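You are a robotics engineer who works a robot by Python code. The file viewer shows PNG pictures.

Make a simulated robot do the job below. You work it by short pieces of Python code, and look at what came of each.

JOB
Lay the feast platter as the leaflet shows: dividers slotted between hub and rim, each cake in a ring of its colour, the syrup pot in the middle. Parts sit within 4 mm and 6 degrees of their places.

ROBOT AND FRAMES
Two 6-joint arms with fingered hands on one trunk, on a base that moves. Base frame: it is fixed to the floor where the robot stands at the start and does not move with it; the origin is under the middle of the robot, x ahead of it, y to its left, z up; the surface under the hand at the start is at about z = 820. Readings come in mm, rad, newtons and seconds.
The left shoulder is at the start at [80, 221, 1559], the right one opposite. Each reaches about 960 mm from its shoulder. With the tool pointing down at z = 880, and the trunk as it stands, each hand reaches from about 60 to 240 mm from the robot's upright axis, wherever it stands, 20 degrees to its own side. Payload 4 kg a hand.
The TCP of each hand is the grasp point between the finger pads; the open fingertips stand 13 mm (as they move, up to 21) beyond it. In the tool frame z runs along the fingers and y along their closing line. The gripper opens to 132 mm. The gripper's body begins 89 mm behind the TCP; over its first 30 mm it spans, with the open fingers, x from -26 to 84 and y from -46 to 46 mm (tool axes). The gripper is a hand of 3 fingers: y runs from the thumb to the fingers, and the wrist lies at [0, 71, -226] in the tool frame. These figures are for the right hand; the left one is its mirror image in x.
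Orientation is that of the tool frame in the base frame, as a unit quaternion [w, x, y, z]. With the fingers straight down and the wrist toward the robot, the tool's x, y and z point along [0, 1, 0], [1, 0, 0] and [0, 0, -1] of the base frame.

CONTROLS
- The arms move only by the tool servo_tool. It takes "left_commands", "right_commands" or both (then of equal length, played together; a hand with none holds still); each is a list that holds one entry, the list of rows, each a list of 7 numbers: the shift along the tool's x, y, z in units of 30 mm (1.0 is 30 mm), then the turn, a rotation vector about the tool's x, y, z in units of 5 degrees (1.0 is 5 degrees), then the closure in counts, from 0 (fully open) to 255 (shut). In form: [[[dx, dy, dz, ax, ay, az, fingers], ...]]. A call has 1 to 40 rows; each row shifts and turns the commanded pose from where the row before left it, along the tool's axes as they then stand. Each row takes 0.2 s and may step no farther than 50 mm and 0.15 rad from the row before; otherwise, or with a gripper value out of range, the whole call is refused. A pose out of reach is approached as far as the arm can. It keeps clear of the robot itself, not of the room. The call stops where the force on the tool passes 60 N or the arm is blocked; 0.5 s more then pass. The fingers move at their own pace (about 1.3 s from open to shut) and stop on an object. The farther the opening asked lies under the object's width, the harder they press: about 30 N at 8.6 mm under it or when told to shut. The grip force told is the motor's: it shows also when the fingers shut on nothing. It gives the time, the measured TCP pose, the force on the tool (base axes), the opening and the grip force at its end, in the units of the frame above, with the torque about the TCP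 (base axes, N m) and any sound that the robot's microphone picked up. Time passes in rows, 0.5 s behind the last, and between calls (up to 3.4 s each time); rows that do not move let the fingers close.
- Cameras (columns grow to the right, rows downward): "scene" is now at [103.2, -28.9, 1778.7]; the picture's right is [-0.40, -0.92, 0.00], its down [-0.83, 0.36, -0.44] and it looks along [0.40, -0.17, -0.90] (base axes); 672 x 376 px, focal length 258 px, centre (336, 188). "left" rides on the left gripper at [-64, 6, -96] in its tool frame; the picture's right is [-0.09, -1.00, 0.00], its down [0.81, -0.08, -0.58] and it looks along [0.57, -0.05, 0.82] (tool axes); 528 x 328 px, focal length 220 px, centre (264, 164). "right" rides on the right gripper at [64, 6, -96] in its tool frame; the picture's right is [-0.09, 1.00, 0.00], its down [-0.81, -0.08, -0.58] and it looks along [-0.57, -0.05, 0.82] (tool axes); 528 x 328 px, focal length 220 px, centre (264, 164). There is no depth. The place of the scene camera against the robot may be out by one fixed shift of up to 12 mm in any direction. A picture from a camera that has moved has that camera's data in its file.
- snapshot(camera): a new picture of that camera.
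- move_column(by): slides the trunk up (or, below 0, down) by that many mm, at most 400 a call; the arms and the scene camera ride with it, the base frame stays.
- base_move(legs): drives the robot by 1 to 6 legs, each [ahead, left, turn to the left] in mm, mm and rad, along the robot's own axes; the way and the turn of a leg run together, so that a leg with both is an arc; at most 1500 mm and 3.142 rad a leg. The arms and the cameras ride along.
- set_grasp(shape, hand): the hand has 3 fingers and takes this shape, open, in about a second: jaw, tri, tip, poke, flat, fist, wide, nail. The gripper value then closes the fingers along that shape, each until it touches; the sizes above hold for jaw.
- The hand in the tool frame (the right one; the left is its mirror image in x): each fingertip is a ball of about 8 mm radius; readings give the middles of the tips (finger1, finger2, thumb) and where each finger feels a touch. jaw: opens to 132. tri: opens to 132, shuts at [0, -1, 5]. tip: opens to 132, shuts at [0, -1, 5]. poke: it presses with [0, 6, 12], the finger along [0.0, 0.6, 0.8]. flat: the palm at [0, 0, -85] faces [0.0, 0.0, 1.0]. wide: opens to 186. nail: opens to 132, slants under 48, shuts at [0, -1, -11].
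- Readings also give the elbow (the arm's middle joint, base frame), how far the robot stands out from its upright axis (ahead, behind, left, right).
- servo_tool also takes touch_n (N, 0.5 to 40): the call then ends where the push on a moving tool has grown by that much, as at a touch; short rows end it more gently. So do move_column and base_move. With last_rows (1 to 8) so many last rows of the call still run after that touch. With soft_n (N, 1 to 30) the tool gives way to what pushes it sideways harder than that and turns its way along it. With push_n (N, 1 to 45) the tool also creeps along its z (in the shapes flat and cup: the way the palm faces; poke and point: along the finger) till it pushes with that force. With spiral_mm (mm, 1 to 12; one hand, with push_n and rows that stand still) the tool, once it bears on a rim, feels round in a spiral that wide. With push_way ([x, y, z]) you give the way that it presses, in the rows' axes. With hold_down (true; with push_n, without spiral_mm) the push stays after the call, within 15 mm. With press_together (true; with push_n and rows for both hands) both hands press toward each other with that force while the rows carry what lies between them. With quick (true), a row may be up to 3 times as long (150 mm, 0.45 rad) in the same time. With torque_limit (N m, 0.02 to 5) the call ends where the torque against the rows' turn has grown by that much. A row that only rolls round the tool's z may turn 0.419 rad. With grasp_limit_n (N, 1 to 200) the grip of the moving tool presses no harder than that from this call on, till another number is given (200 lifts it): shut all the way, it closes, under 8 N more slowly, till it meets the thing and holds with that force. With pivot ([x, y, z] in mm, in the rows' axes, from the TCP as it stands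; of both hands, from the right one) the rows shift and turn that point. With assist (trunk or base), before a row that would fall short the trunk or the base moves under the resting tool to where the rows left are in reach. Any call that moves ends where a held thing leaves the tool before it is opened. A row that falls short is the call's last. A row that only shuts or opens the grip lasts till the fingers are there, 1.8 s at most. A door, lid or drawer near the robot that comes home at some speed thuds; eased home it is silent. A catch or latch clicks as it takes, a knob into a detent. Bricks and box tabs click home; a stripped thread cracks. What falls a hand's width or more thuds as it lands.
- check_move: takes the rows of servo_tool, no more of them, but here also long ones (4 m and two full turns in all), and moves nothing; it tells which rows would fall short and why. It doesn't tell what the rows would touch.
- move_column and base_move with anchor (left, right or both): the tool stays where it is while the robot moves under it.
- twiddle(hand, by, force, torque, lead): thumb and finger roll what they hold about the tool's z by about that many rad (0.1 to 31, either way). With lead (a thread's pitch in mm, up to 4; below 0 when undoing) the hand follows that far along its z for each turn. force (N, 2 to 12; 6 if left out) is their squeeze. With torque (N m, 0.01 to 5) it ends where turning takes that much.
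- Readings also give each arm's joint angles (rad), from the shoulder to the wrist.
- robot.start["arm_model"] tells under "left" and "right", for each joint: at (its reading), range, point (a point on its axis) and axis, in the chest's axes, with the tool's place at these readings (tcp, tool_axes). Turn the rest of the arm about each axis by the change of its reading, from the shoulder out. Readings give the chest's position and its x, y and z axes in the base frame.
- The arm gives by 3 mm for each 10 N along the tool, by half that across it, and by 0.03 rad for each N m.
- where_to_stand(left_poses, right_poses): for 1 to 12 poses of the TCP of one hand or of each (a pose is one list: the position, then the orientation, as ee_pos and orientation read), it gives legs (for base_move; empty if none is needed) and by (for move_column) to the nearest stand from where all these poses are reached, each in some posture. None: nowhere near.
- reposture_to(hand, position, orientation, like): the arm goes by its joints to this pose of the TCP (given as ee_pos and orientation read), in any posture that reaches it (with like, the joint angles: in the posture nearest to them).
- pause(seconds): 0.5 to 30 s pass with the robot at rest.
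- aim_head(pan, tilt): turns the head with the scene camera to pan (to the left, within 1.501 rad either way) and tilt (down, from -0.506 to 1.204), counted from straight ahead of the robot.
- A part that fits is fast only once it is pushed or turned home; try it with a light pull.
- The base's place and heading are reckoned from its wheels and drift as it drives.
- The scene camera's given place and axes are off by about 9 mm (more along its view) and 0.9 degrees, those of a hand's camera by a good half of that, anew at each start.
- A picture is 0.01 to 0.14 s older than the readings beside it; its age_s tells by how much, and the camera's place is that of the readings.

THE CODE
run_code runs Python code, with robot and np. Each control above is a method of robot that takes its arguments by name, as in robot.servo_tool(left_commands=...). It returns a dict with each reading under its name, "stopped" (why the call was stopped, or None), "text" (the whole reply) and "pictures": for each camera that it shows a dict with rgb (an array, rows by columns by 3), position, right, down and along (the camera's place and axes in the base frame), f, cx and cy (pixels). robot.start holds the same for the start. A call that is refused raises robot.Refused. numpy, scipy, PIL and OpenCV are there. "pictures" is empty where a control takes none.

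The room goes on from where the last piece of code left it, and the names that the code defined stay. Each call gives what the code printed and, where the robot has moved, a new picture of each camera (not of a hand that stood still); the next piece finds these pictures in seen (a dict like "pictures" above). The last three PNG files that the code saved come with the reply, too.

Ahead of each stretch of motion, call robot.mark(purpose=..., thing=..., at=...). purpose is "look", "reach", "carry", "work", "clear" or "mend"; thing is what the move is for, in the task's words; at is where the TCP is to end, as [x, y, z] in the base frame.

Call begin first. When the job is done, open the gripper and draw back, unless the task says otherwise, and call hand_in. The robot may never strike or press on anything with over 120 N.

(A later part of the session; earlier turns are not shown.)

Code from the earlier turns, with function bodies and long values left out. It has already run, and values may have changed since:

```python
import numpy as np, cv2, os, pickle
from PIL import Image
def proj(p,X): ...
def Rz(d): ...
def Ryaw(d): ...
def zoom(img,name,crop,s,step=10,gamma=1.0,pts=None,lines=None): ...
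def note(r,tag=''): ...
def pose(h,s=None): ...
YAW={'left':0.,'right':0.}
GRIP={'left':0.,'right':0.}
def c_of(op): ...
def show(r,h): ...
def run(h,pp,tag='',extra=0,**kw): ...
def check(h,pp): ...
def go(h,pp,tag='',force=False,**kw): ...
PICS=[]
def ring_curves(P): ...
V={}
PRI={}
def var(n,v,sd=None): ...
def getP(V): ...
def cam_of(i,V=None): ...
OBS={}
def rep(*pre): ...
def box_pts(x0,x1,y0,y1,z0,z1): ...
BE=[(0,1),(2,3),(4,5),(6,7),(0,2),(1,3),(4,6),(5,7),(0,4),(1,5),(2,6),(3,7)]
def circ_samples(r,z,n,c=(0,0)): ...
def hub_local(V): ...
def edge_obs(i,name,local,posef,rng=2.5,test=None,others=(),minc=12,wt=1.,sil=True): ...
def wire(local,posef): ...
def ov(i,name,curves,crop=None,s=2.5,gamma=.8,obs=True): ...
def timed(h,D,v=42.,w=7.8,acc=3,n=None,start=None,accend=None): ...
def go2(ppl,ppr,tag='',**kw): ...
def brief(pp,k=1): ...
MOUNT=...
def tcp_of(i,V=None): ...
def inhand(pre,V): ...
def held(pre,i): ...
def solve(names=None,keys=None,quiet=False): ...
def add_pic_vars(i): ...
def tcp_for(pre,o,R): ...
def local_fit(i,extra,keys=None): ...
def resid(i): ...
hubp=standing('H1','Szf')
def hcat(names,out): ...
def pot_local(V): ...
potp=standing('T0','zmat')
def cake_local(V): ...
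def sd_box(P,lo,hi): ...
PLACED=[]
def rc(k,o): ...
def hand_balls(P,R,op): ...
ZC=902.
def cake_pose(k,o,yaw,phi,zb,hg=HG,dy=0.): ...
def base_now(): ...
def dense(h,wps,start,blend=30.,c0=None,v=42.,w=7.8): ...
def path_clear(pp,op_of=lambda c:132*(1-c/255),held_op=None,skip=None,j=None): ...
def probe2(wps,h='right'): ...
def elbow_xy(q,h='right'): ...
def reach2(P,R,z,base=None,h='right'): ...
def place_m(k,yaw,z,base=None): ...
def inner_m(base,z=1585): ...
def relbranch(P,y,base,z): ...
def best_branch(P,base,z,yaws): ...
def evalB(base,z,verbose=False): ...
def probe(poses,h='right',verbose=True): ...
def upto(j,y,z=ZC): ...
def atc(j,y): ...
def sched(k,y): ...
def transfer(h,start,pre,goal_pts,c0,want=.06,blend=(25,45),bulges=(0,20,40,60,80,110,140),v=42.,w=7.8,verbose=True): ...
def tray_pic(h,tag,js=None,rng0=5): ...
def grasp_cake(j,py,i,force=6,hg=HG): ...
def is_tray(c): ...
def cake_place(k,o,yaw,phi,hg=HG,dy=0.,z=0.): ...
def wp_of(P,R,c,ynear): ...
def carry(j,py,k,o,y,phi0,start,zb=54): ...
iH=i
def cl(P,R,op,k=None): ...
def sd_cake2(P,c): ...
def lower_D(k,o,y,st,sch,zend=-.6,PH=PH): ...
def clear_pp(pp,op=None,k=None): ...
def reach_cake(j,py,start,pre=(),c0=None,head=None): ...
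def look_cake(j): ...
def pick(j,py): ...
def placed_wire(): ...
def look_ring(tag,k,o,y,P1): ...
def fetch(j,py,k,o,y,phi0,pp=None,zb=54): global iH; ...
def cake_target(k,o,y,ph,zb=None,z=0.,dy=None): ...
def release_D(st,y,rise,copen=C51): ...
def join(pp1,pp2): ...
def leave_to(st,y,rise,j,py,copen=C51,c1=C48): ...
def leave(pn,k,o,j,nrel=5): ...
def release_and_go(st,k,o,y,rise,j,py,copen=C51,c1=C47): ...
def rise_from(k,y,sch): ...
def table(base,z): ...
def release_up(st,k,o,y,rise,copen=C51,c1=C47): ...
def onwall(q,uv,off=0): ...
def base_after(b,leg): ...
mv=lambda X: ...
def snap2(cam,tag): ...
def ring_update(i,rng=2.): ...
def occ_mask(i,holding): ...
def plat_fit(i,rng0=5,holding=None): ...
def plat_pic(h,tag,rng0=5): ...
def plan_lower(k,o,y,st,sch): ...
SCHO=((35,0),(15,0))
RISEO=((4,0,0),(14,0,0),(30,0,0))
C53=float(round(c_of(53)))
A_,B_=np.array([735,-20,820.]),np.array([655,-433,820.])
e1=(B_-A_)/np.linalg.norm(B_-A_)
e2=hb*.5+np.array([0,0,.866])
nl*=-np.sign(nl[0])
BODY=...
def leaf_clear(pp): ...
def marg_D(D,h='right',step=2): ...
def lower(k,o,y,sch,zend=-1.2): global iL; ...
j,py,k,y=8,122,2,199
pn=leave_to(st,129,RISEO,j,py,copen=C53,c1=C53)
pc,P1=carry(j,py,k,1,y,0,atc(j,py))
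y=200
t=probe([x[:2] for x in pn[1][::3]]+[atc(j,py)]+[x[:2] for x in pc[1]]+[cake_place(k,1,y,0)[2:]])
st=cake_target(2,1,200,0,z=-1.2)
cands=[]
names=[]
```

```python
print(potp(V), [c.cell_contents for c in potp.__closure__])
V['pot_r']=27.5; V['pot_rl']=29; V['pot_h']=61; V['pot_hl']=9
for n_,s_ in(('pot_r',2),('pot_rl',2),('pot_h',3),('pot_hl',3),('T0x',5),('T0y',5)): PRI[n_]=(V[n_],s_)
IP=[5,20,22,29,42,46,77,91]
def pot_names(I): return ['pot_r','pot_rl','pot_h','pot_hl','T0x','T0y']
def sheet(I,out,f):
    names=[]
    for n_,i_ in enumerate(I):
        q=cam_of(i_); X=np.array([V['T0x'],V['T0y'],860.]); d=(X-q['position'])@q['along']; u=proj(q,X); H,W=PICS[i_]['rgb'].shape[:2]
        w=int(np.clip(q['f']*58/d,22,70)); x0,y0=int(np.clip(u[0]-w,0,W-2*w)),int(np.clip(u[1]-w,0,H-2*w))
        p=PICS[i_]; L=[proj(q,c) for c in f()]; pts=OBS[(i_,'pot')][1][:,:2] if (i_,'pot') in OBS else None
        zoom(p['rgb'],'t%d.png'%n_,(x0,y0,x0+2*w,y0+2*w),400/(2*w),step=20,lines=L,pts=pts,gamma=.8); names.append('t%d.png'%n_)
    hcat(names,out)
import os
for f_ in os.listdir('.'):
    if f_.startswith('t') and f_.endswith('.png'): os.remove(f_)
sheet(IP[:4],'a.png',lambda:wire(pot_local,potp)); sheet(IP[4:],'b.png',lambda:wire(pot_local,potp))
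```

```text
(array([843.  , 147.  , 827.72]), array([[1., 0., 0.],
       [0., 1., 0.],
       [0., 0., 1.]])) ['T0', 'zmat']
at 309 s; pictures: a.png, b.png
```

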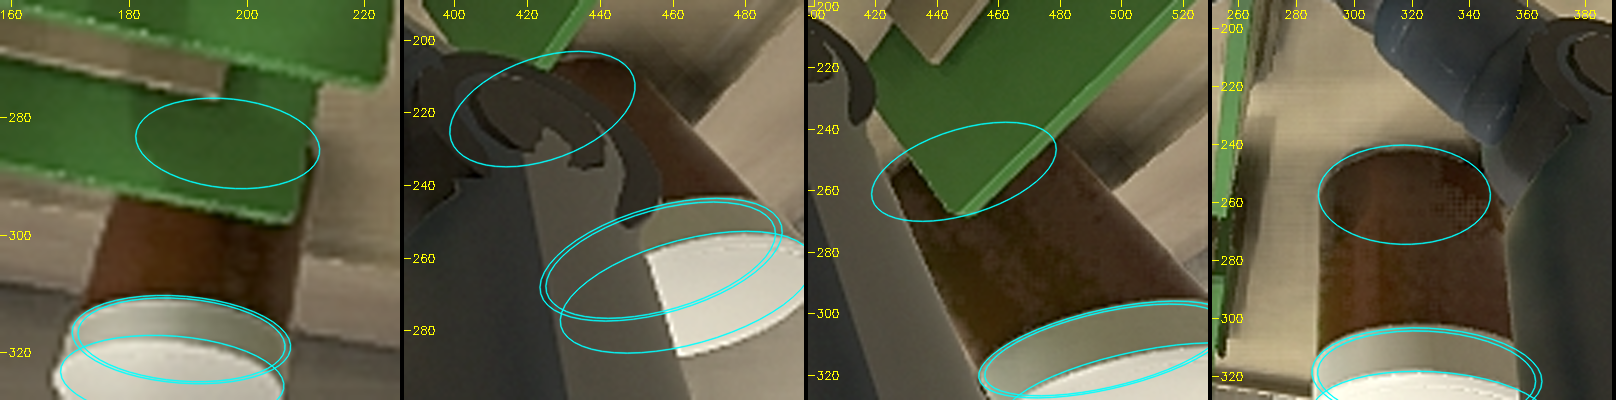

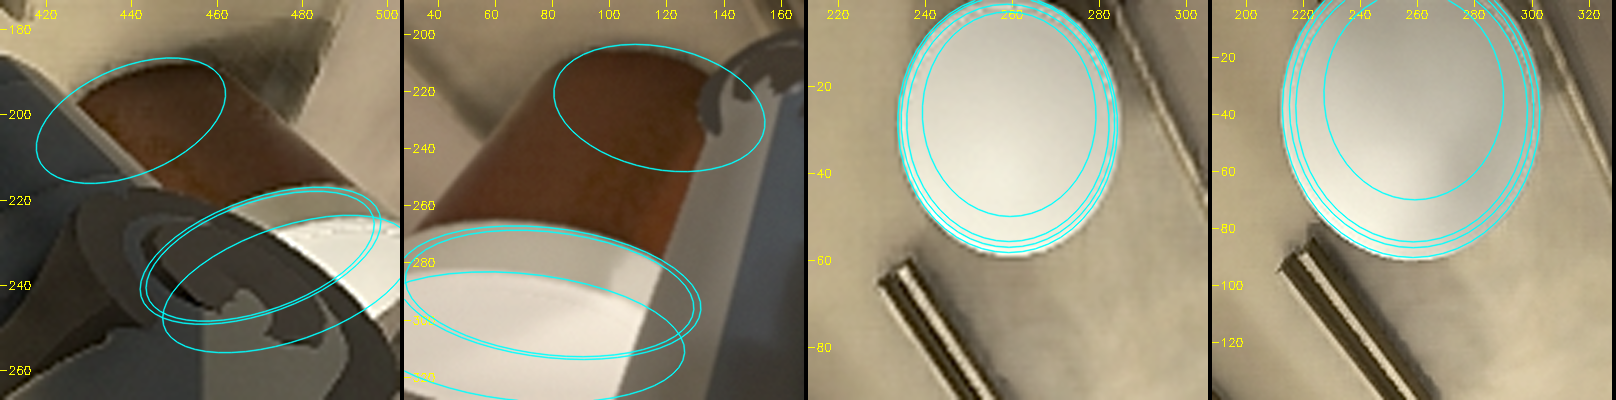

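```python
V['pot_r']=28.; V['pot_rl']=29.4; V['pot_h']=61.3; V['pot_hl']=9.5
for i_ in(77,91):
    add_pic_vars(i_)
for rng in(3,2):
    for i_ in(77,91): edge_obs(i_,'pot',pot_local,potp,rng,minc=4)
    solve(['T0x','T0y','pot_rl'],[(77,'pot'),(91,'pot')],quiet=True)
rep('T0','pot_'); resid(91)
b=base_now()
for yv_,dist in((120,230),(130,230),(140,230),(150,230),(130,270)):
    P=np.r_[np.array([V['Pcx'],V['Pcy']])-dist*np.array([np.cos(np.radians(yv_-90)),np.sin(np.radians(yv_-90))]),985]
    print(yv_,P.round(),round(reach2(P,Ryaw(yv_),b[3],b[:3])[0],2))
PG=np.array([V['T0x'],V['T0y'],V['zmat']+V['pot_h']-7+4.5]); PHub=np.array([V['Pcx'],V['Pcy'],945.])
for nm,P in(('pot',PG),('pot up',PG+[0,0,58]),('hub',PHub),('hub down',PHub-[0,0,53])):
    print(nm,[(a,round(reach2(P,Ryaw(a),b[3],b[:3],'left')[0],2)) for a in range(40,171,10)])
print(PG,pose('left')[0],YAW)
```

```text
T0x=843.08(0.07) T0y=146.58(0.07) T0a=0.00(0.01)
pot_r=28.00(5.00) pot_rl=29.43(0.05) pot_h=61.30(8.00) pot_hl=9.50(5.00)
pot n37 0.28  dp [0. 0. 0. 0. 0. 0.]
120 [ 287. -330.  985.] -0.04
130 [ 310. -363.  985.] 0.02
140 [ 338. -391.  985.] 0.03
150 [ 371. -414.  985.] 0.06
130 [ 279. -389.  985.] -0.04
pot [(40, np.float64(-1.03)), (50, np.float64(-1.03)), (60, np.float64(-1.02)), (70, np.float64(-1.01)), (80, np.float64(-1.0)), (90, np.float64(0.22)), (100, np.float64(0.39)), (110, np.float64(0.52)), (120, np.float64(0.61)), (130, np.float64(0.7)), (140, np.float64(0.77)), (150, np.float64(0.76)), (160, np.float64(0.56)), (170, np.float64(0.34))]
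pot up [(40, np.float64(-1.01)), (50, np.float64(-1.0)), (60, np.float64(0.13)), (70, np.float64(0.15)), (80, np.float64(0.19)), (90, np.float64(0.25)), (100, np.float64(0.33)), (110, np.float64(0.41)), (120, np.float64(0.5)), (130, np.float64(0.59)), (140, np.float64(0.67)), (150, np.float64(0.67)), (160, np.float64(0.48)), (170, np.float64(0.28))]
hub [(40, np.float64(-0.03)), (50, np.float64(0.08)), (60, np.float64(0.19)), (70, np.float64(0.29)), (80, np.float64(0.4)), (90, np.float64(0.44)), (100, np.float64(0.42)), (110, np.float64(0.35)), (120, np.float64(0.15)), (130, np.float64(-0.05)), (140, np.float64(-0.01)), (150, np.float64(0.19)), (160, np.float64(0.39)), (170, np.float64(0.43))]
hub down [(40, np.float64(0.09)), (50, np.float64(0.19)), (60, np.float64(0.31)), (70, np.float64(0.42)), (80, np.float64(0.53)), (90, np.float64(0.55)), (100, np.float64(0.54)), (110, np.float64(0.41)), (120, np.float64(0.19)), (130, np.float64(-0.04)), (140, np.float64(0.0)), (150, np.float64(0.23)), (160, np.float64(0.45)), (170, np.float64(0.56))]
[843.08 146.58 886.52] [813.6 113.  953.9] {'left': np.float64(130.2403315856706), 'right': np.float64(199.99999999999997)}
at 309 s; pictures: none, as the robot has not moved
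```

```python
def cam_at(h,P,R):
    t,Rm=MOUNT[h]; Rc=R@Rm; return dict(position=P+R@t,right=Rc[:,0],down=Rc[:,1],along=Rc[:,2],f=220.,cx=264.,cy=164.)
for x in(400,430,460):
    for yy in(-430,-470):
        for yv_ in(140,150,158):
            P=np.array([x,yy,975.]); m=reach2(P,Ryaw(yv_),b[3],b[:3])[0]
            if m>.08: print(P,yv_,round(m,2),proj(cam_at('right',P,Ryaw(yv_)),np.array([V['Pcx'],V['Pcy'],870])).round())
```

```text
[ 400. -430.  975.] 140 0.16 [327. 239.]
[ 400. -430.  975.] 150 0.14 [300. 244.]
[ 400. -430.  975.] 158 0.14 [279. 246.]
[ 400. -470.  975.] 140 0.16 [342. 250.]
[ 400. -470.  975.] 150 0.14 [313. 257.]
[ 430. -430.  975.] 140 0.22 [344. 230.]
[ 430. -430.  975.] 150 0.21 [318. 237.]
[ 430. -430.  975.] 158 0.15 [297. 241.]
[ 430. -470.  975.] 140 0.23 [360. 242.]
[ 430. -470.  975.] 150 0.16 [330. 250.]
[ 460. -430.  975.] 140 0.29 [363. 219.]
[ 460. -430.  975.] 150 0.27 [337. 229.]
[ 460. -430.  975.] 158 0.15 [317. 235.]
[ 460. -470.  975.] 140 0.3 [378. 233.]
[ 460. -470.  975.] 150 0.17 [348. 243.]
at 309 s; pictures: none, as the robot has not moved
```

```python
W=release_D(st,200,RISEO); L=[(st[0],st[1],C53,200)]+[(P,R,C53,200) for P,R in W]; P,R=W[-1]
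PARK=np.array([410,-440,975.])
D=transfer('right',(P,R),[(np.r_[P[:2],ZC+20],200,C53)],[(PARK,152,0)],C53,blend=(20,50))
pn=join((st,L),timed('right',D,acc=2)); brief(pn); print(path_clear(pn))
sl=tcp_of(91); RL=Ryaw(130); PGt=PG-RL@[0,1.,0]; C84=float(round(c_of(84)))
Dl=dense('left',[(PGt+[0,0,38],130,C84),(PGt,130,C84)],sl,22,c0=GRIP['left'])
ppl=timed('left',Dl,v=12,acc=2,accend=4); brief(ppl)
robot.mark(purpose='clear',thing='yellow cake',at=PARK.tolist())
r=run('right',(st,pn[1][:1]),'open k2/1'); PLACED.append((2,1)); assert r['right_opening']>48
robot.mark(purpose='reach',thing='syrup pot',at=PGt.round().tolist())
r=go2(ppl,(st,pn[1][1:]),'right parks, left to pot')
iP=snap2('left','around pot'); add_pic_vars(iP); iR=snap2('right','parked, 12 cakes'); iS=snap2('scene','12 cakes')
ov(iP,'a.png',wire(pot_local,potp),s=2.2,obs=False)
add_pic_vars(iR); ov(iR,'b.png',[],crop=(140,150,440,328),s=4.4,obs=False,gamma=.7)
ov(iS,'c.png',[],crop=(210,170,350,305),s=7,obs=False,gamma=.8)
```

```text
transfer margin 0.16 bulge 0 fy 0.50 tilt 0
[(449, -79, 849, 200, 0), (449, -79, 853, 200, 0), (449, -79, 863, 200, 0), (449, -79, 879, 200, 0), (449, -79, 899, 200, 0), (446, -107, 925, 196, 0), (441, -147, 932, 191, 0), (437, -188, 938, 186, 0), (433, -229, 944, 180, 0), (428, -269, 950, 175, 0), (424, -310, 956, 169, 0), (420, -351, 962, 164, 0), (415, -391, 968, 158, 0), (412, -424, 973, 154, 0), (410, -440, 975, 152, 0)]
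rim 8.9 div 12.6 ring 3.2 floor 5.1
[(816, 115, 953, 130, 0), (822, 122, 947, 130, 0), (828, 129, 940, 130, 0), (834, 136, 934, 130, 0), (840, 141, 925, 130, 0), (843, 145, 915, 130, 0), (844, 146, 904, 130, 0), (844, 146, 895, 130, 0), (844, 146, 889, 130, 0), (844, 146, 887, 130, 0)]
right t 310.4 stop None pos [449.9 -77.8 848.1] yaw 200.20 tilt [0.13 0.19] F [0.1, -0.3, 0.3] T [0.0, 0.04, -0.01] open 52.2 grip 0.1 q [-1.105, -0.012, 0.0, 1.689, -0.367, -1.066, -2.557] chest [112.9, -155.2, 1450.2]
   rows 1 err [ 1.25  1.33 -0.5 ] log 94
left t 313.7 stop None pos [844.3 147.7 885.7] yaw 130.24 tilt [0. 0.] F [-0.7, -0.7, 0.3] T [-0.02, 0.01, -0.01] open 83.0 grip 0.0 q [0.527, 0.586, 0.0, 0.955, 0.66, -1.283, 1.88] chest [112.1, -155.9, 1451.0]
   rows 14 err [ 0.58  1.89 -0.82]
right t 313.7 stop None pos [ 410.7 -439.7  974. ] yaw 152.01 tilt [-0.18  0.29] F [-0.2, 0.2, 0.7] T [0.01, -0.01, 0.0] open 130.9 grip 0.0 q [-0.155, -0.403, 0.0, 2.409, -0.255, -1.358, -2.768] chest [112.1, -155.9, 1451.0]
   rows 14 err [ 0.7  0.3 -1. ]
pic 107 left around pot
pic 108 right parked, 12 cakes
pic 109 scene 12 cakes
at 314 s; pictures: scene, right, left, a.png, b.png, c.png
```

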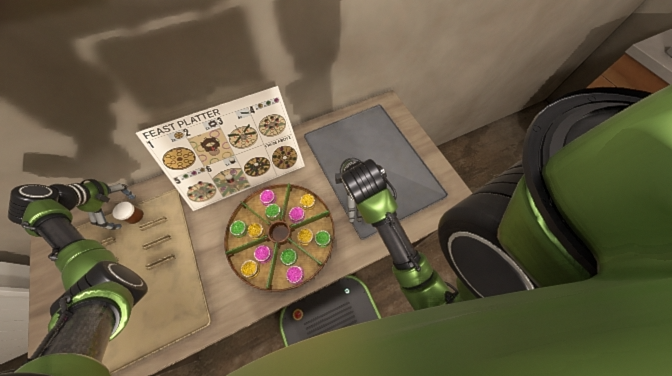

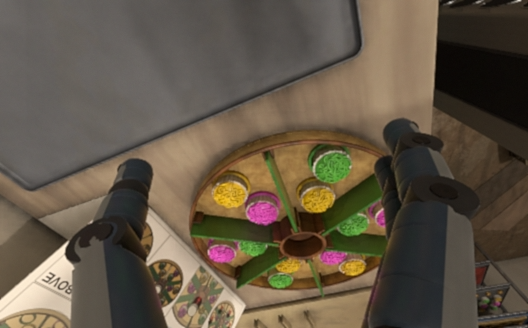

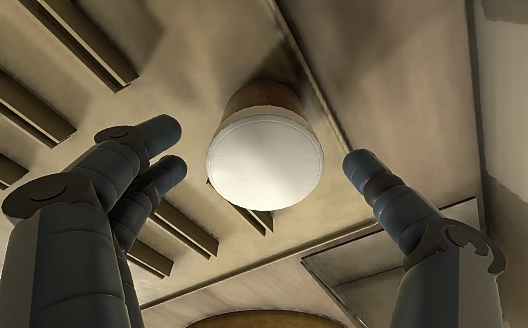

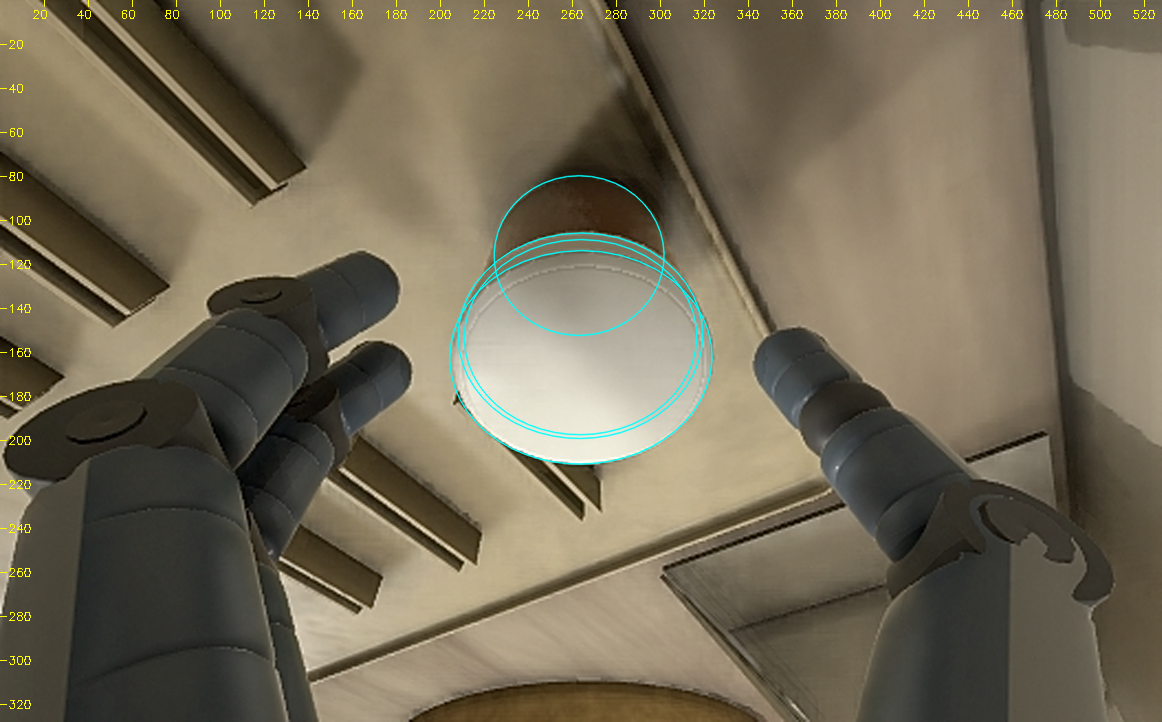

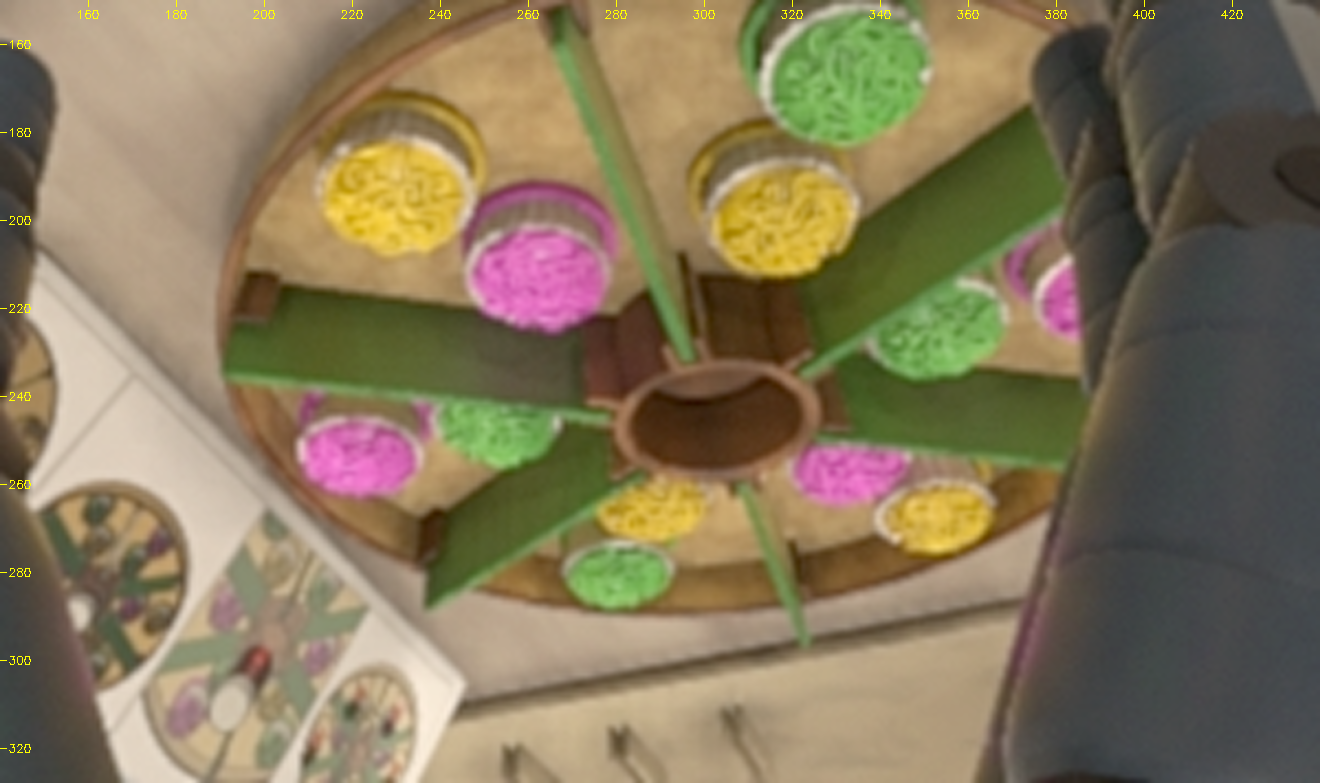

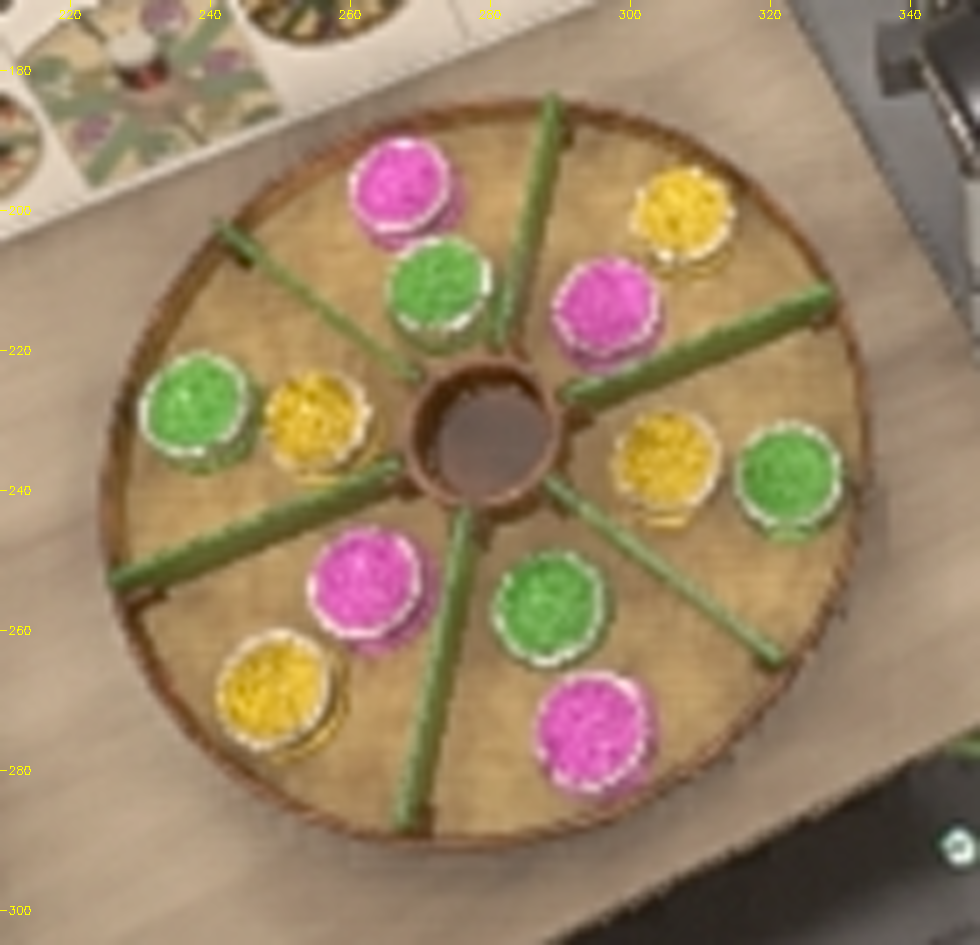

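```python
for k_ in range(6): PRI['p%d_%d'%(iP,k_)]=(0,1. if k_<3 else .1)
for rng in(3,2): edge_obs(iP,'pot',pot_local,potp,rng,minc=4); local_fit(iP,[])
resid(iP); sl=tcp_of(iP); print('pot in tool frame',sl[1].T@(potp(V)[0]-sl[0]))
r=robot.servo_tool(left_commands=[[[0,0,0,0,0,0,255]]],grasp_limit_n=14); note(r,'grip pot'); GRIP['left']=255; show(r,'left'); print(r['left_fingertips'],r.get('left_touch'))
iG=snap2('left','holding pot'); add_pic_vars(iG)
o_=sl[1].T@(potp(V)[0]-sl[0])
for n_,v_,s_ in(('x',0,1),('y',1,1),('z',o_[2],1.),('a',0,.01),('rx',0,1),('ry',0,1)): var('U'+n_,v_,s_)
for rng in(3,2): edge_obs(iG,'pot',pot_local,held('U',iG),rng,minc=4); solve(['Ux','Uy','Uz','Urx','Ury'],[(iG,'pot')],quiet=True)
rep('U'); resid(iG)
ov(iG,'a.png',wire(pot_local,held('U',iG)),crop=(150,60,380,230),s=4.5)
BODYL=BODY*[-1,1,1]
def leaf_clearL(pp):
    out=999; potpts=np.array([(30*np.cos(a),30*np.sin(a),z) for a in np.arange(0,6.28,.5) for z in(0,59)])
    for P,R,*_ in pp[1]:
        X=P+np.r_[BODYL*[1,1.1,1],potpts]@R.T-A_; out=min(out,sd_box(np.c_[X@e1,X@e2,X@nl],np.array([0,0,-200]),np.array([421,300,0])).min())
    return out
HC=np.array([V['Pcx'],V['Pcy'],0.]); ZH=869.5+16
Pt,Rt=tcp_for('U',HC+[0,0,ZH],np.eye(3)); RH=Ryaw(100); ol=inhand('U',V)[0]; Pt=HC+[0,0,ZH]-RH@ol; print(Pt)
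for via in((665,-34),(645,-14),(630,5)):
    Dl=dense('left',[(np.r_[sl[0][:2],Pt[2]+4],130,255),(np.r_[via,Pt[2]+4],115,255),(Pt,100,255)],sl,[(25,45),400],c0=255)
    ppl=timed('left',Dl,v=32,acc=4,accend=4.5); print(via,leaf_clearL(ppl),len(ppl[1]))
brief(ppl); print(check('left',ppl)[:200])
```

```text
pot n59 0.46  dp [-0.26  0.68  0.46 -0.04 -0.05 -0.01]
pot in tool frame [ 1.03 -0.15 56.96]
left t 315.5 stop None pos [844.2 147.6 885.4] yaw 130.24 tilt [-0.11 -0.04] F [-0.4, 0.4, -0.2] T [0.0, 0.04, -0.01] open 52.1 grip 14.4 q [0.527, 0.586, 0.0, 0.955, 0.66, -1.283, 1.88] chest [112.2, -155.9, 1451.0]
[[-12.3, 34.0, 5.1], [11.9, 34.9, 4.6], [-0.1, -33.6, 3.6]] [[-8.6, 29.0, 4.7], [8.8, 29.9, 5.1], [0.0, -27.5, 2.9]]
pic 110 left holding pot
Ux=0.70(0.12) Uy=1.26(0.14) Uz=56.44(0.12) Ua=0.00(0.00) Urx=0.18(0.16) Ury=-0.08(0.18)
pot n60 0.28  dp [0. 0. 0. 0. 0. 0.]
[ 486.82 -216.35  941.94]
(665, -34) 36.99766067838838 21
(645, -14) 51.4601991935905 21
(630, 5) 64.135312864117 21
[(844, 147, 893, 130, 0), (844, 147, 909, 130, 0), (841, 146, 932, 130, 0), (818, 130, 945, 128, 0), (792, 113, 946, 126, 0), (765, 95, 946, 124, 0), (739, 77, 946, 123, 0), (713, 59, 946, 121, 0), (688, 38, 946, 119, 0), (665, 16, 946, 117, 0), (643, -6, 945, 115, 0), (622, -30, 945, 113, 0), (601, -55, 945, 111, 0), (582, -80, 944, 110, 0), (562, -105, 944, 108, 0), (544, -131, 943, 106, 0), (526, -157, 943, 104, 0), (510, -181, 943, 102, 0), (498, -199, 942, 101, 0), (491, -210, 942, 100, 0), (487, -216, 942, 100, 0)]
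every row is in reach
left fingertips at the last pose, as now bent (base frame): [[494.0, -181.0, 937.0], [470.0, -184.0, 937.0], [494.0, -250.0, 939.0]]
at 316 s; pictures: scene, left, a.png
```

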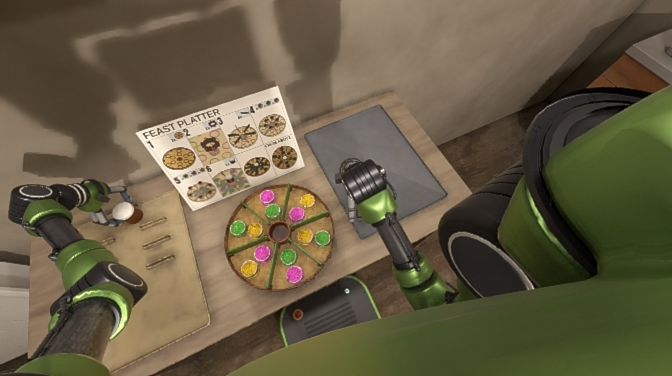

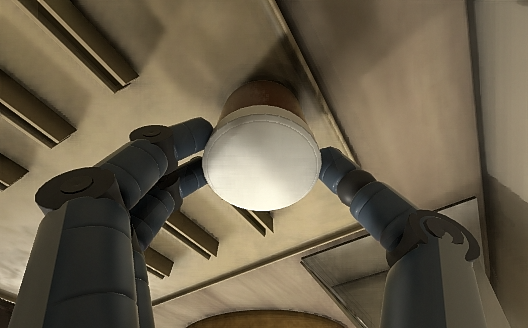

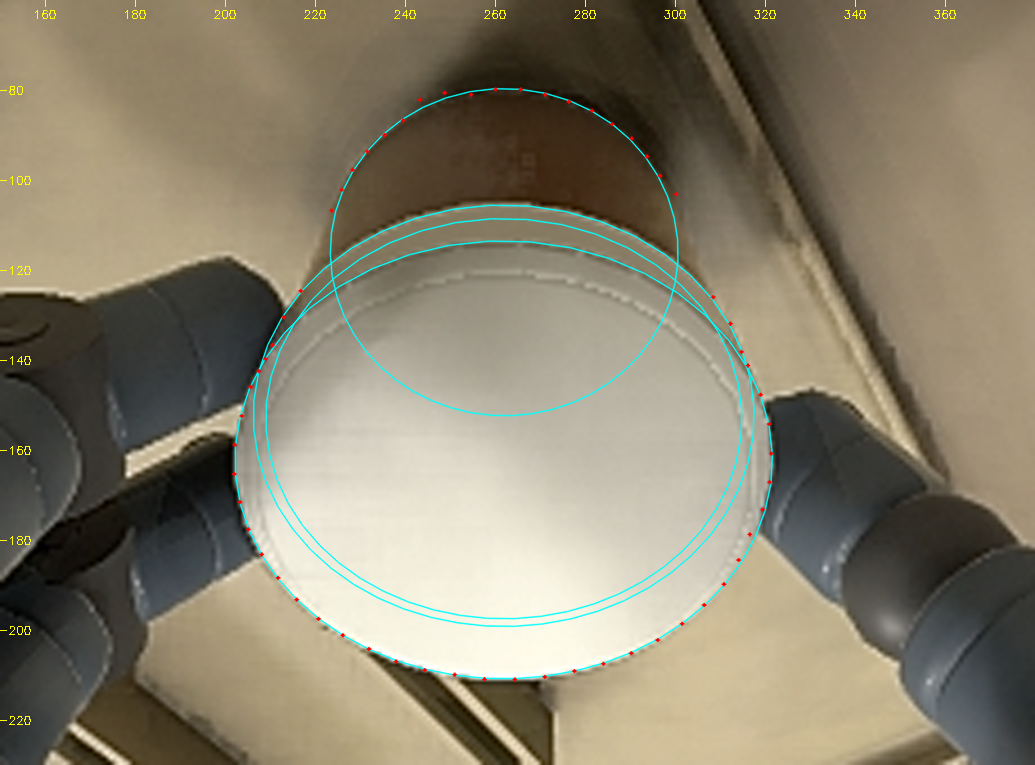

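```python
Dl=dense('left',[(np.r_[sl[0][:2],Pt[2]+5],130,255),(np.r_[645,-14,Pt[2]+6],115,255),(Pt+[0,0,1],100,255)],sl,[(25,45),400],c0=255)
ppl=timed('left',Dl,v=32,acc=4,accend=4.5)
robot.mark(purpose='carry',thing='syrup pot',at=[round(Pt[0]),round(Pt[1]),890])
r=go('left',ppl,'carry pot'); print(r['left_fingertips'],r.get('left_touch'))
iH=snap2('left','pot over hub'); add_pic_vars(iH); iR2=snap2('right','pot over hub'); add_pic_vars(iR2); iS2=snap2('scene','pot over hub')
W_=ring_curves(getP(V))+placed_wire()+wire(hub_local,hubp)[:2]
ov(iH,'a.png',W_+wire(pot_local,held('U',iH)),s=2.5,obs=False,gamma=.7)
ov(iR2,'b.png',wire(hub_local,hubp)[:2]+wire(pot_local,held('U',iH)),crop=(230,190,380,328),s=6,obs=False,gamma=.7)
```

```text
left t 320.9 stop None pos [ 487.3 -216.6  944.1] yaw 100.10 tilt [-0.1  -0.12] F [0.6, -0.6, -2.2] T [0.03, -0.01, -0.03] open 51.6 grip 13.5 q [-0.422, -0.187, 0.0, 2.145, 0.452, -1.415, 2.468] chest [111.3, -156.6, 1451.6]
   rows 21 err [ 0.48 -0.25  1.16] log 97
[[-12.3, 34.0, 5.1], [11.9, 34.9, 4.6], [-0.6, -32.9, 3.1]] [[-9.1, 27.9, 4.9], [8.5, 29.1, 5.0], [0.3, -27.2, 3.1]]
pic 111 left pot over hub
pic 112 right pot over hub
pic 113 scene pot over hub
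at 321 s; pictures: scene, left, a.png, b.png
```

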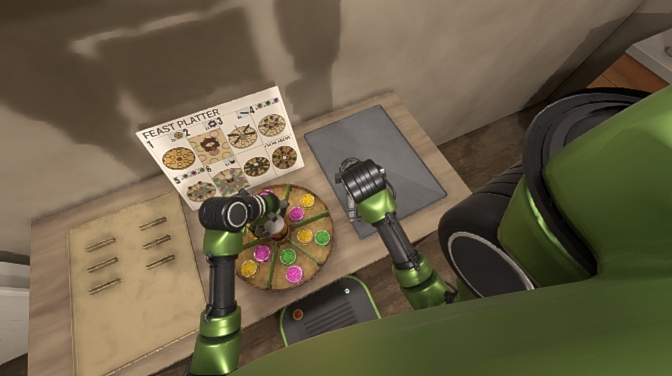

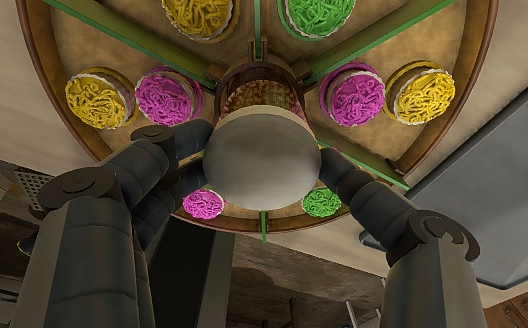

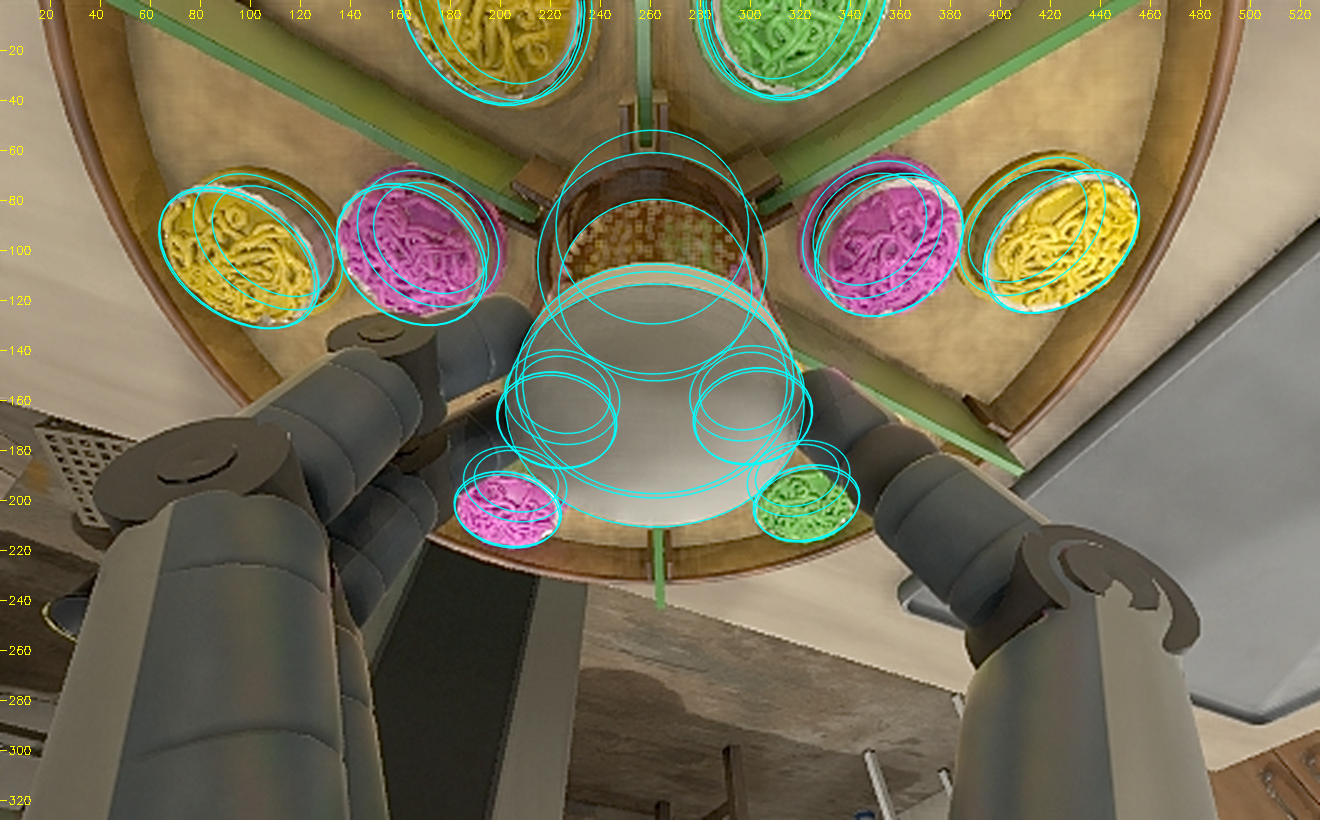

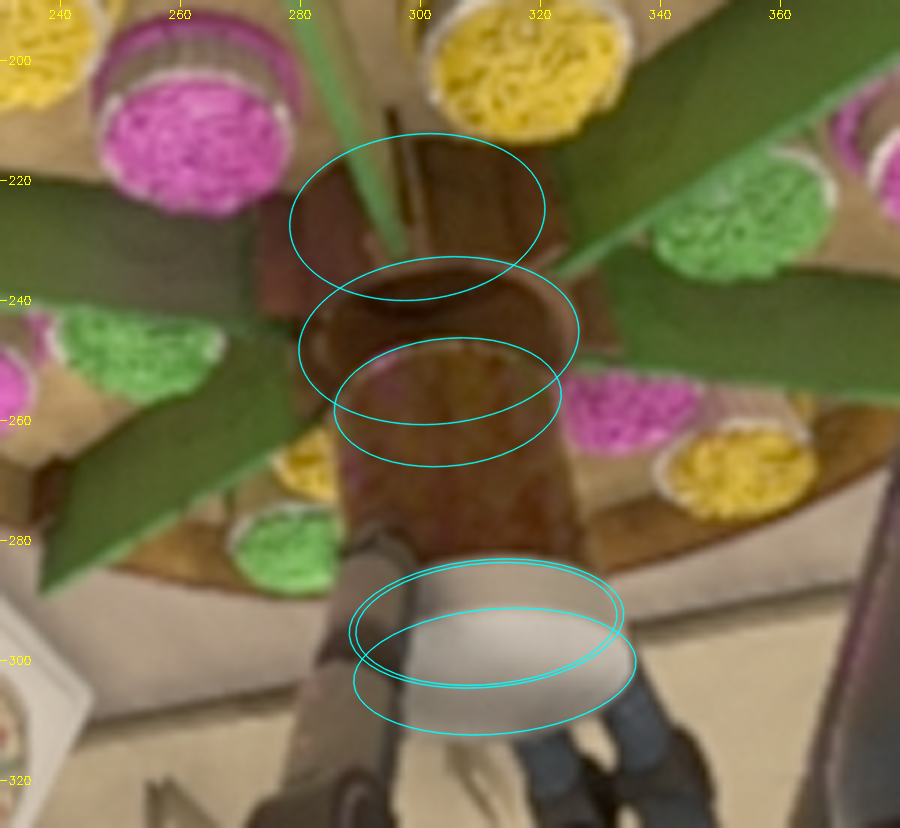

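```python
since={(3,0):56,(2,0):63,(1,0):67,(0,0):71,(5,0):73,(4,0):84,(3,1):88,(5,1):95,(0,1):99,(1,1):102,(4,1):105,(2,1):108}
plat_pics=[56,59,60,63,64,67,68,71,72,73,75,80,81,84,85,88,89,95,96,99,100,102,103,105,106,108,111]
def occ_for(i,skip):
    p=PICS[i]; q=cam_of(i); H,W=p['rgb'].shape[:2]; M=np.zeros((H,W),np.uint8); dc=np.linalg.norm(rc(*skip)-q['position'])
    def add(B):
        if ((B-q['position'])@q['along']).min()>8: cv2.fillConvexPoly(M,cv2.convexHull(np.clip(proj(q,B),-1e4,1e4).astype(np.int32)),1)
    h=p['cam']; P,R=tcp_of(i); B_,r_=hand_balls(P,R,p['S'][h+'_opening'])
    for b_,rr in zip(B_,r_):
        d=(b_-q['position'])@q['along']; cv2.circle(M,tuple(proj(q,b_).astype(int).tolist()),int(q['f']*(rr+1.5)/d),1,-1)
    for s in(-1,1): add(P+box_pts(-22,24,s*36,s*62,-80,-45)@R.T)
    if p['S'][h+'_grasp_force']>3: add(P+np.r_[circ_samples(29 if h=='left' else 22,57 if h=='left' else 20,24)[0],circ_samples(30 if h=='left' else 25,-6,24)[0]]@R.T)
    return M
VIEWS={}
for x,s in since.items():
    L=[]
    for i_ in plat_pics:
        if i_<s: continue
        q=cam_of(i_); X=rc(*x)+np.r_[circ_samples(25,20,24)[0],circ_samples(25,3,24)[0]]
        if ((X-q['position'])@q['along']).min()<30: continue
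        u=proj(q,X); ins=(u[:,0]>1)&(u[:,0]<526)&(u[:,1]>1)&(u[:,1]<326); M=occ_for(i_,x)
        vis=ins.copy(); vis[ins]=M[u[ins,1].astype(int),u[ins,0].astype(int)]==0
        d=np.linalg.norm(rc(*x)-q['position'])
        if vis.mean()>.6: L.append((vis.mean()**2/d,i_,round(d)))
    L.sort(reverse=True); VIEWS[x]=[l[1] for l in L]; print(x,[(l[1],l[2]) for l in L[:6]])
def tile(i_,x,curves,n=330):
    q=cam_of(i_); u=proj(q,rc(*x)+np.r_[circ_samples(33,24,24)[0],circ_samples(33,0,24)[0]]); c=(u.max(0)+u.min(0))/2; w=int((u.max(0)-u.min(0)).max()/2)+1
    x0,y0=int(np.clip(c[0]-w,0,528-2*w)),int(np.clip(c[1]-w,0,328-2*w))
    zoom(PICS[i_]['rgb'],'t.png',(x0,y0,x0+2*w,y0+2*w),n/(2*w),step=0,lines=[proj(q,c_) for c_ in curves],gamma=.65)
    im=cv2.resize(np.array(Image.open('t.png')),(n,n)); cv2.putText(im,'%s pic%d'%(x,i_),(4,16),0,.55,(255,255,255),2); os.remove('t.png'); return im
def loop(c,r,z): a=np.linspace(0,2*np.pi,49); return c+np.stack([r*np.cos(a),r*np.sin(a),z+0*a],-1)
def sheet2(xs,out):
    rows=[]
    for x in xs:
        I=(VIEWS[x]*4)[:4]; rows.append(np.hstack([tile(i_,x,[loop(rc(*x),24.9,19.3)]) for i_ in I]))
    Image.fromarray(np.vstack(rows)).save(out)
sheet2([(0,0),(1,0),(2,0)],'a.png'); sheet2([(3,0),(4,0),(5,0)],'b.png')
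```

```text
(3, 0) [(56, 188), (85, 118), (81, 198), (84, 174), (68, 245), (67, 247)]
(2, 0) [(100, 228), (106, 120), (72, 240), (71, 254), (73, 267), (105, 173)]
(1, 0) [(81, 237), (80, 251), (100, 177), (68, 144), (71, 217), (67, 176)]
(0, 0) [(96, 177), (103, 292), (72, 139), (102, 317), (71, 180), (108, 410)]
(5, 0) [(73, 201), (89, 175), (111, 230), (103, 225), (108, 349), (102, 258)]
(4, 0) [(103, 177), (108, 339), (99, 341), (100, 316)]
(3, 1) [(99, 360), (95, 391), (102, 248), (100, 338)]
(5, 1) [(111, 256), (108, 325)]
(0, 1) [(99, 246), (102, 357), (108, 432), (103, 336)]
(1, 1) [(102, 392), (108, 505), (105, 211)]
(4, 1) [(108, 307)]
(2, 1) [(111, 258)]
at 321 s; pictures: a.png, b.png
```

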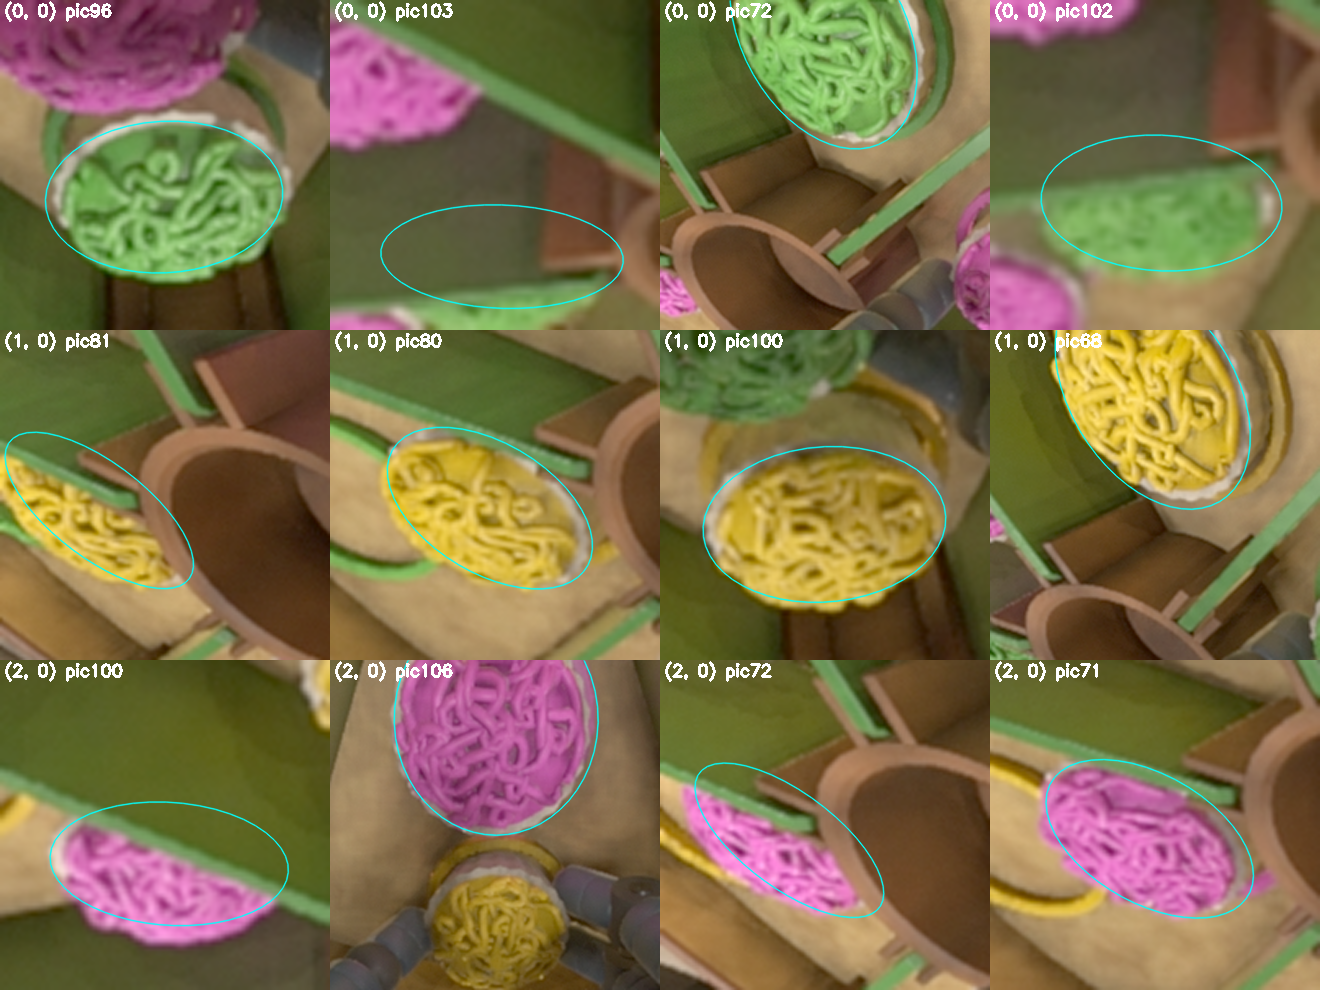

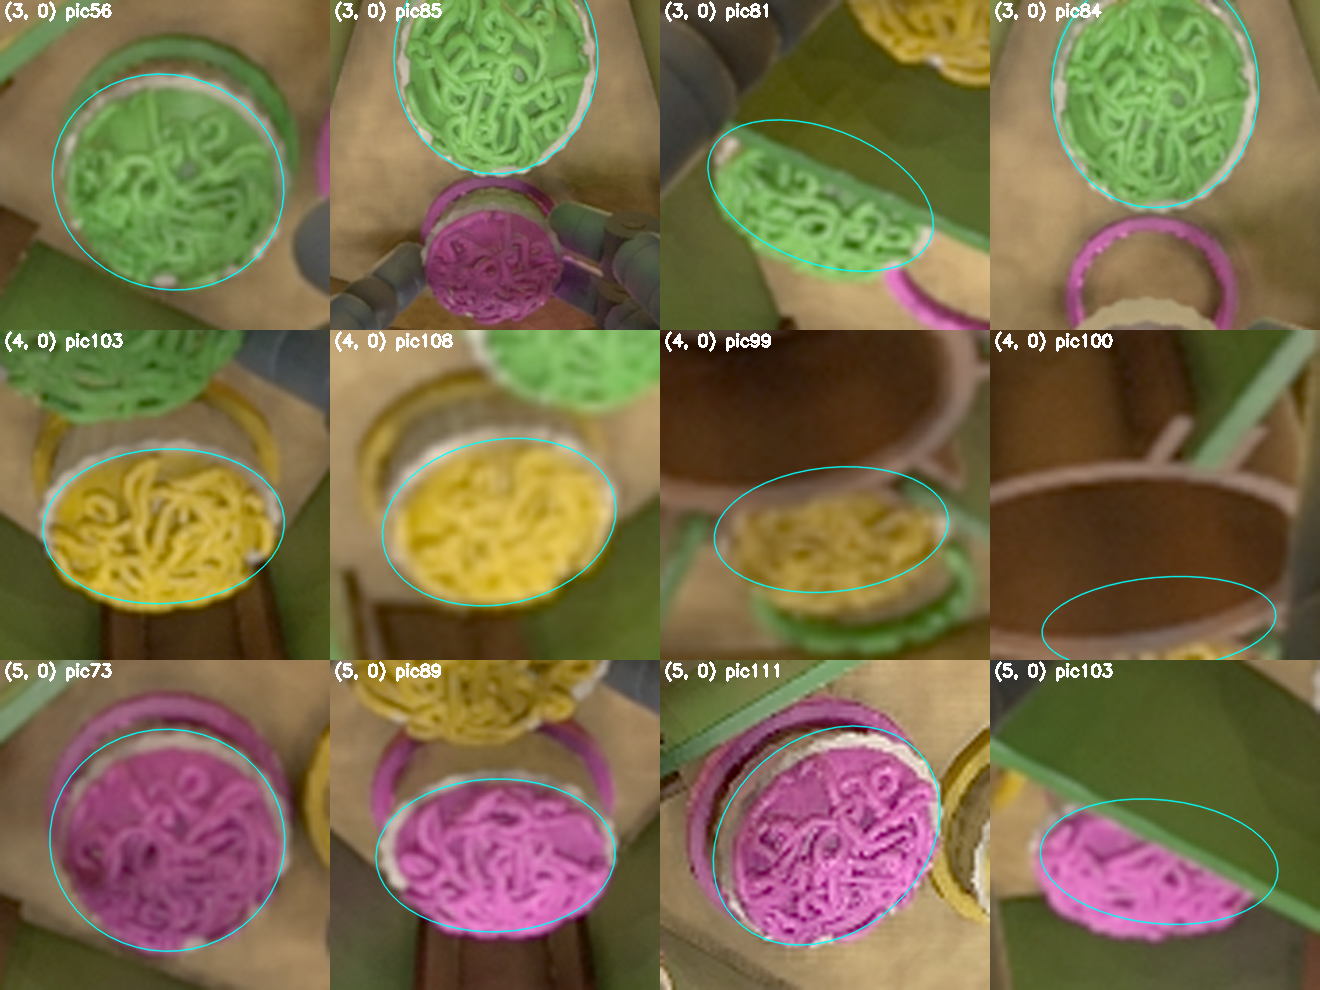

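```python
VW={(0,1):[99,102,108],(1,1):[105,106,108],(2,1):[111,108,109],(3,1):[102,103,111],(4,1):[108,111,109],(5,1):[111,96,108]}
def tile2(i_,x,n=330):
    q=cam_of(i_); H,W=PICS[i_]['rgb'].shape[:2]; u=proj(q,rc(*x)+np.r_[circ_samples(33,24,24)[0],circ_samples(33,0,24)[0]]); c=(u.max(0)+u.min(0))/2; w=min(150,int((u.max(0)-u.min(0)).max()/2)+1)
    x0,y0=int(np.clip(c[0]-w,0,W-2*w)),int(np.clip(c[1]-w,0,H-2*w))
    zoom(PICS[i_]['rgb'],'t.png',(x0,y0,x0+2*w,y0+2*w),n/(2*w),step=0,lines=[proj(q,loop(rc(*x),24.9,19.3))],gamma=.65)
    im=cv2.resize(np.array(Image.open('t.png')),(n,n)); cv2.putText(im,'%s pic%d'%(x,i_),(4,16),0,.55,(255,255,255),2); os.remove('t.png'); return im
T=[tile2(i_,x) for x in VW for i_ in VW[x][:2]]
Image.fromarray(np.vstack([np.hstack(T[a:a+4]) for a in(0,4,8)])).save('a.png')
def div_wire():
    c=np.r_[V['Pcx'],V['Pcy'],V['Szf']]; out=[]
    for k_ in range(6):
        B=c+box_pts(36.5,172.6,-2.2,2.2,41.59,41.6)@Rz(V['Pth']+30+60*k_).T; out+=[B[[a,b]] for a,b in BE]
    return out
ov(108,'b.png',div_wire()+[loop(np.r_[V['Pcx'],V['Pcy'],V['Szf']],36,39.7)],crop=(180,120,410,310),s=5.5,obs=False,gamma=.7)
ov(111,'c.png',div_wire()+[loop(np.r_[V['Pcx'],V['Pcy'],V['Szf']],36,39.7)],crop=(20,0,500,250),s=2.8,obs=False,gamma=.7)
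```

```text
at 321 s; pictures: a.png, b.png, c.png
```

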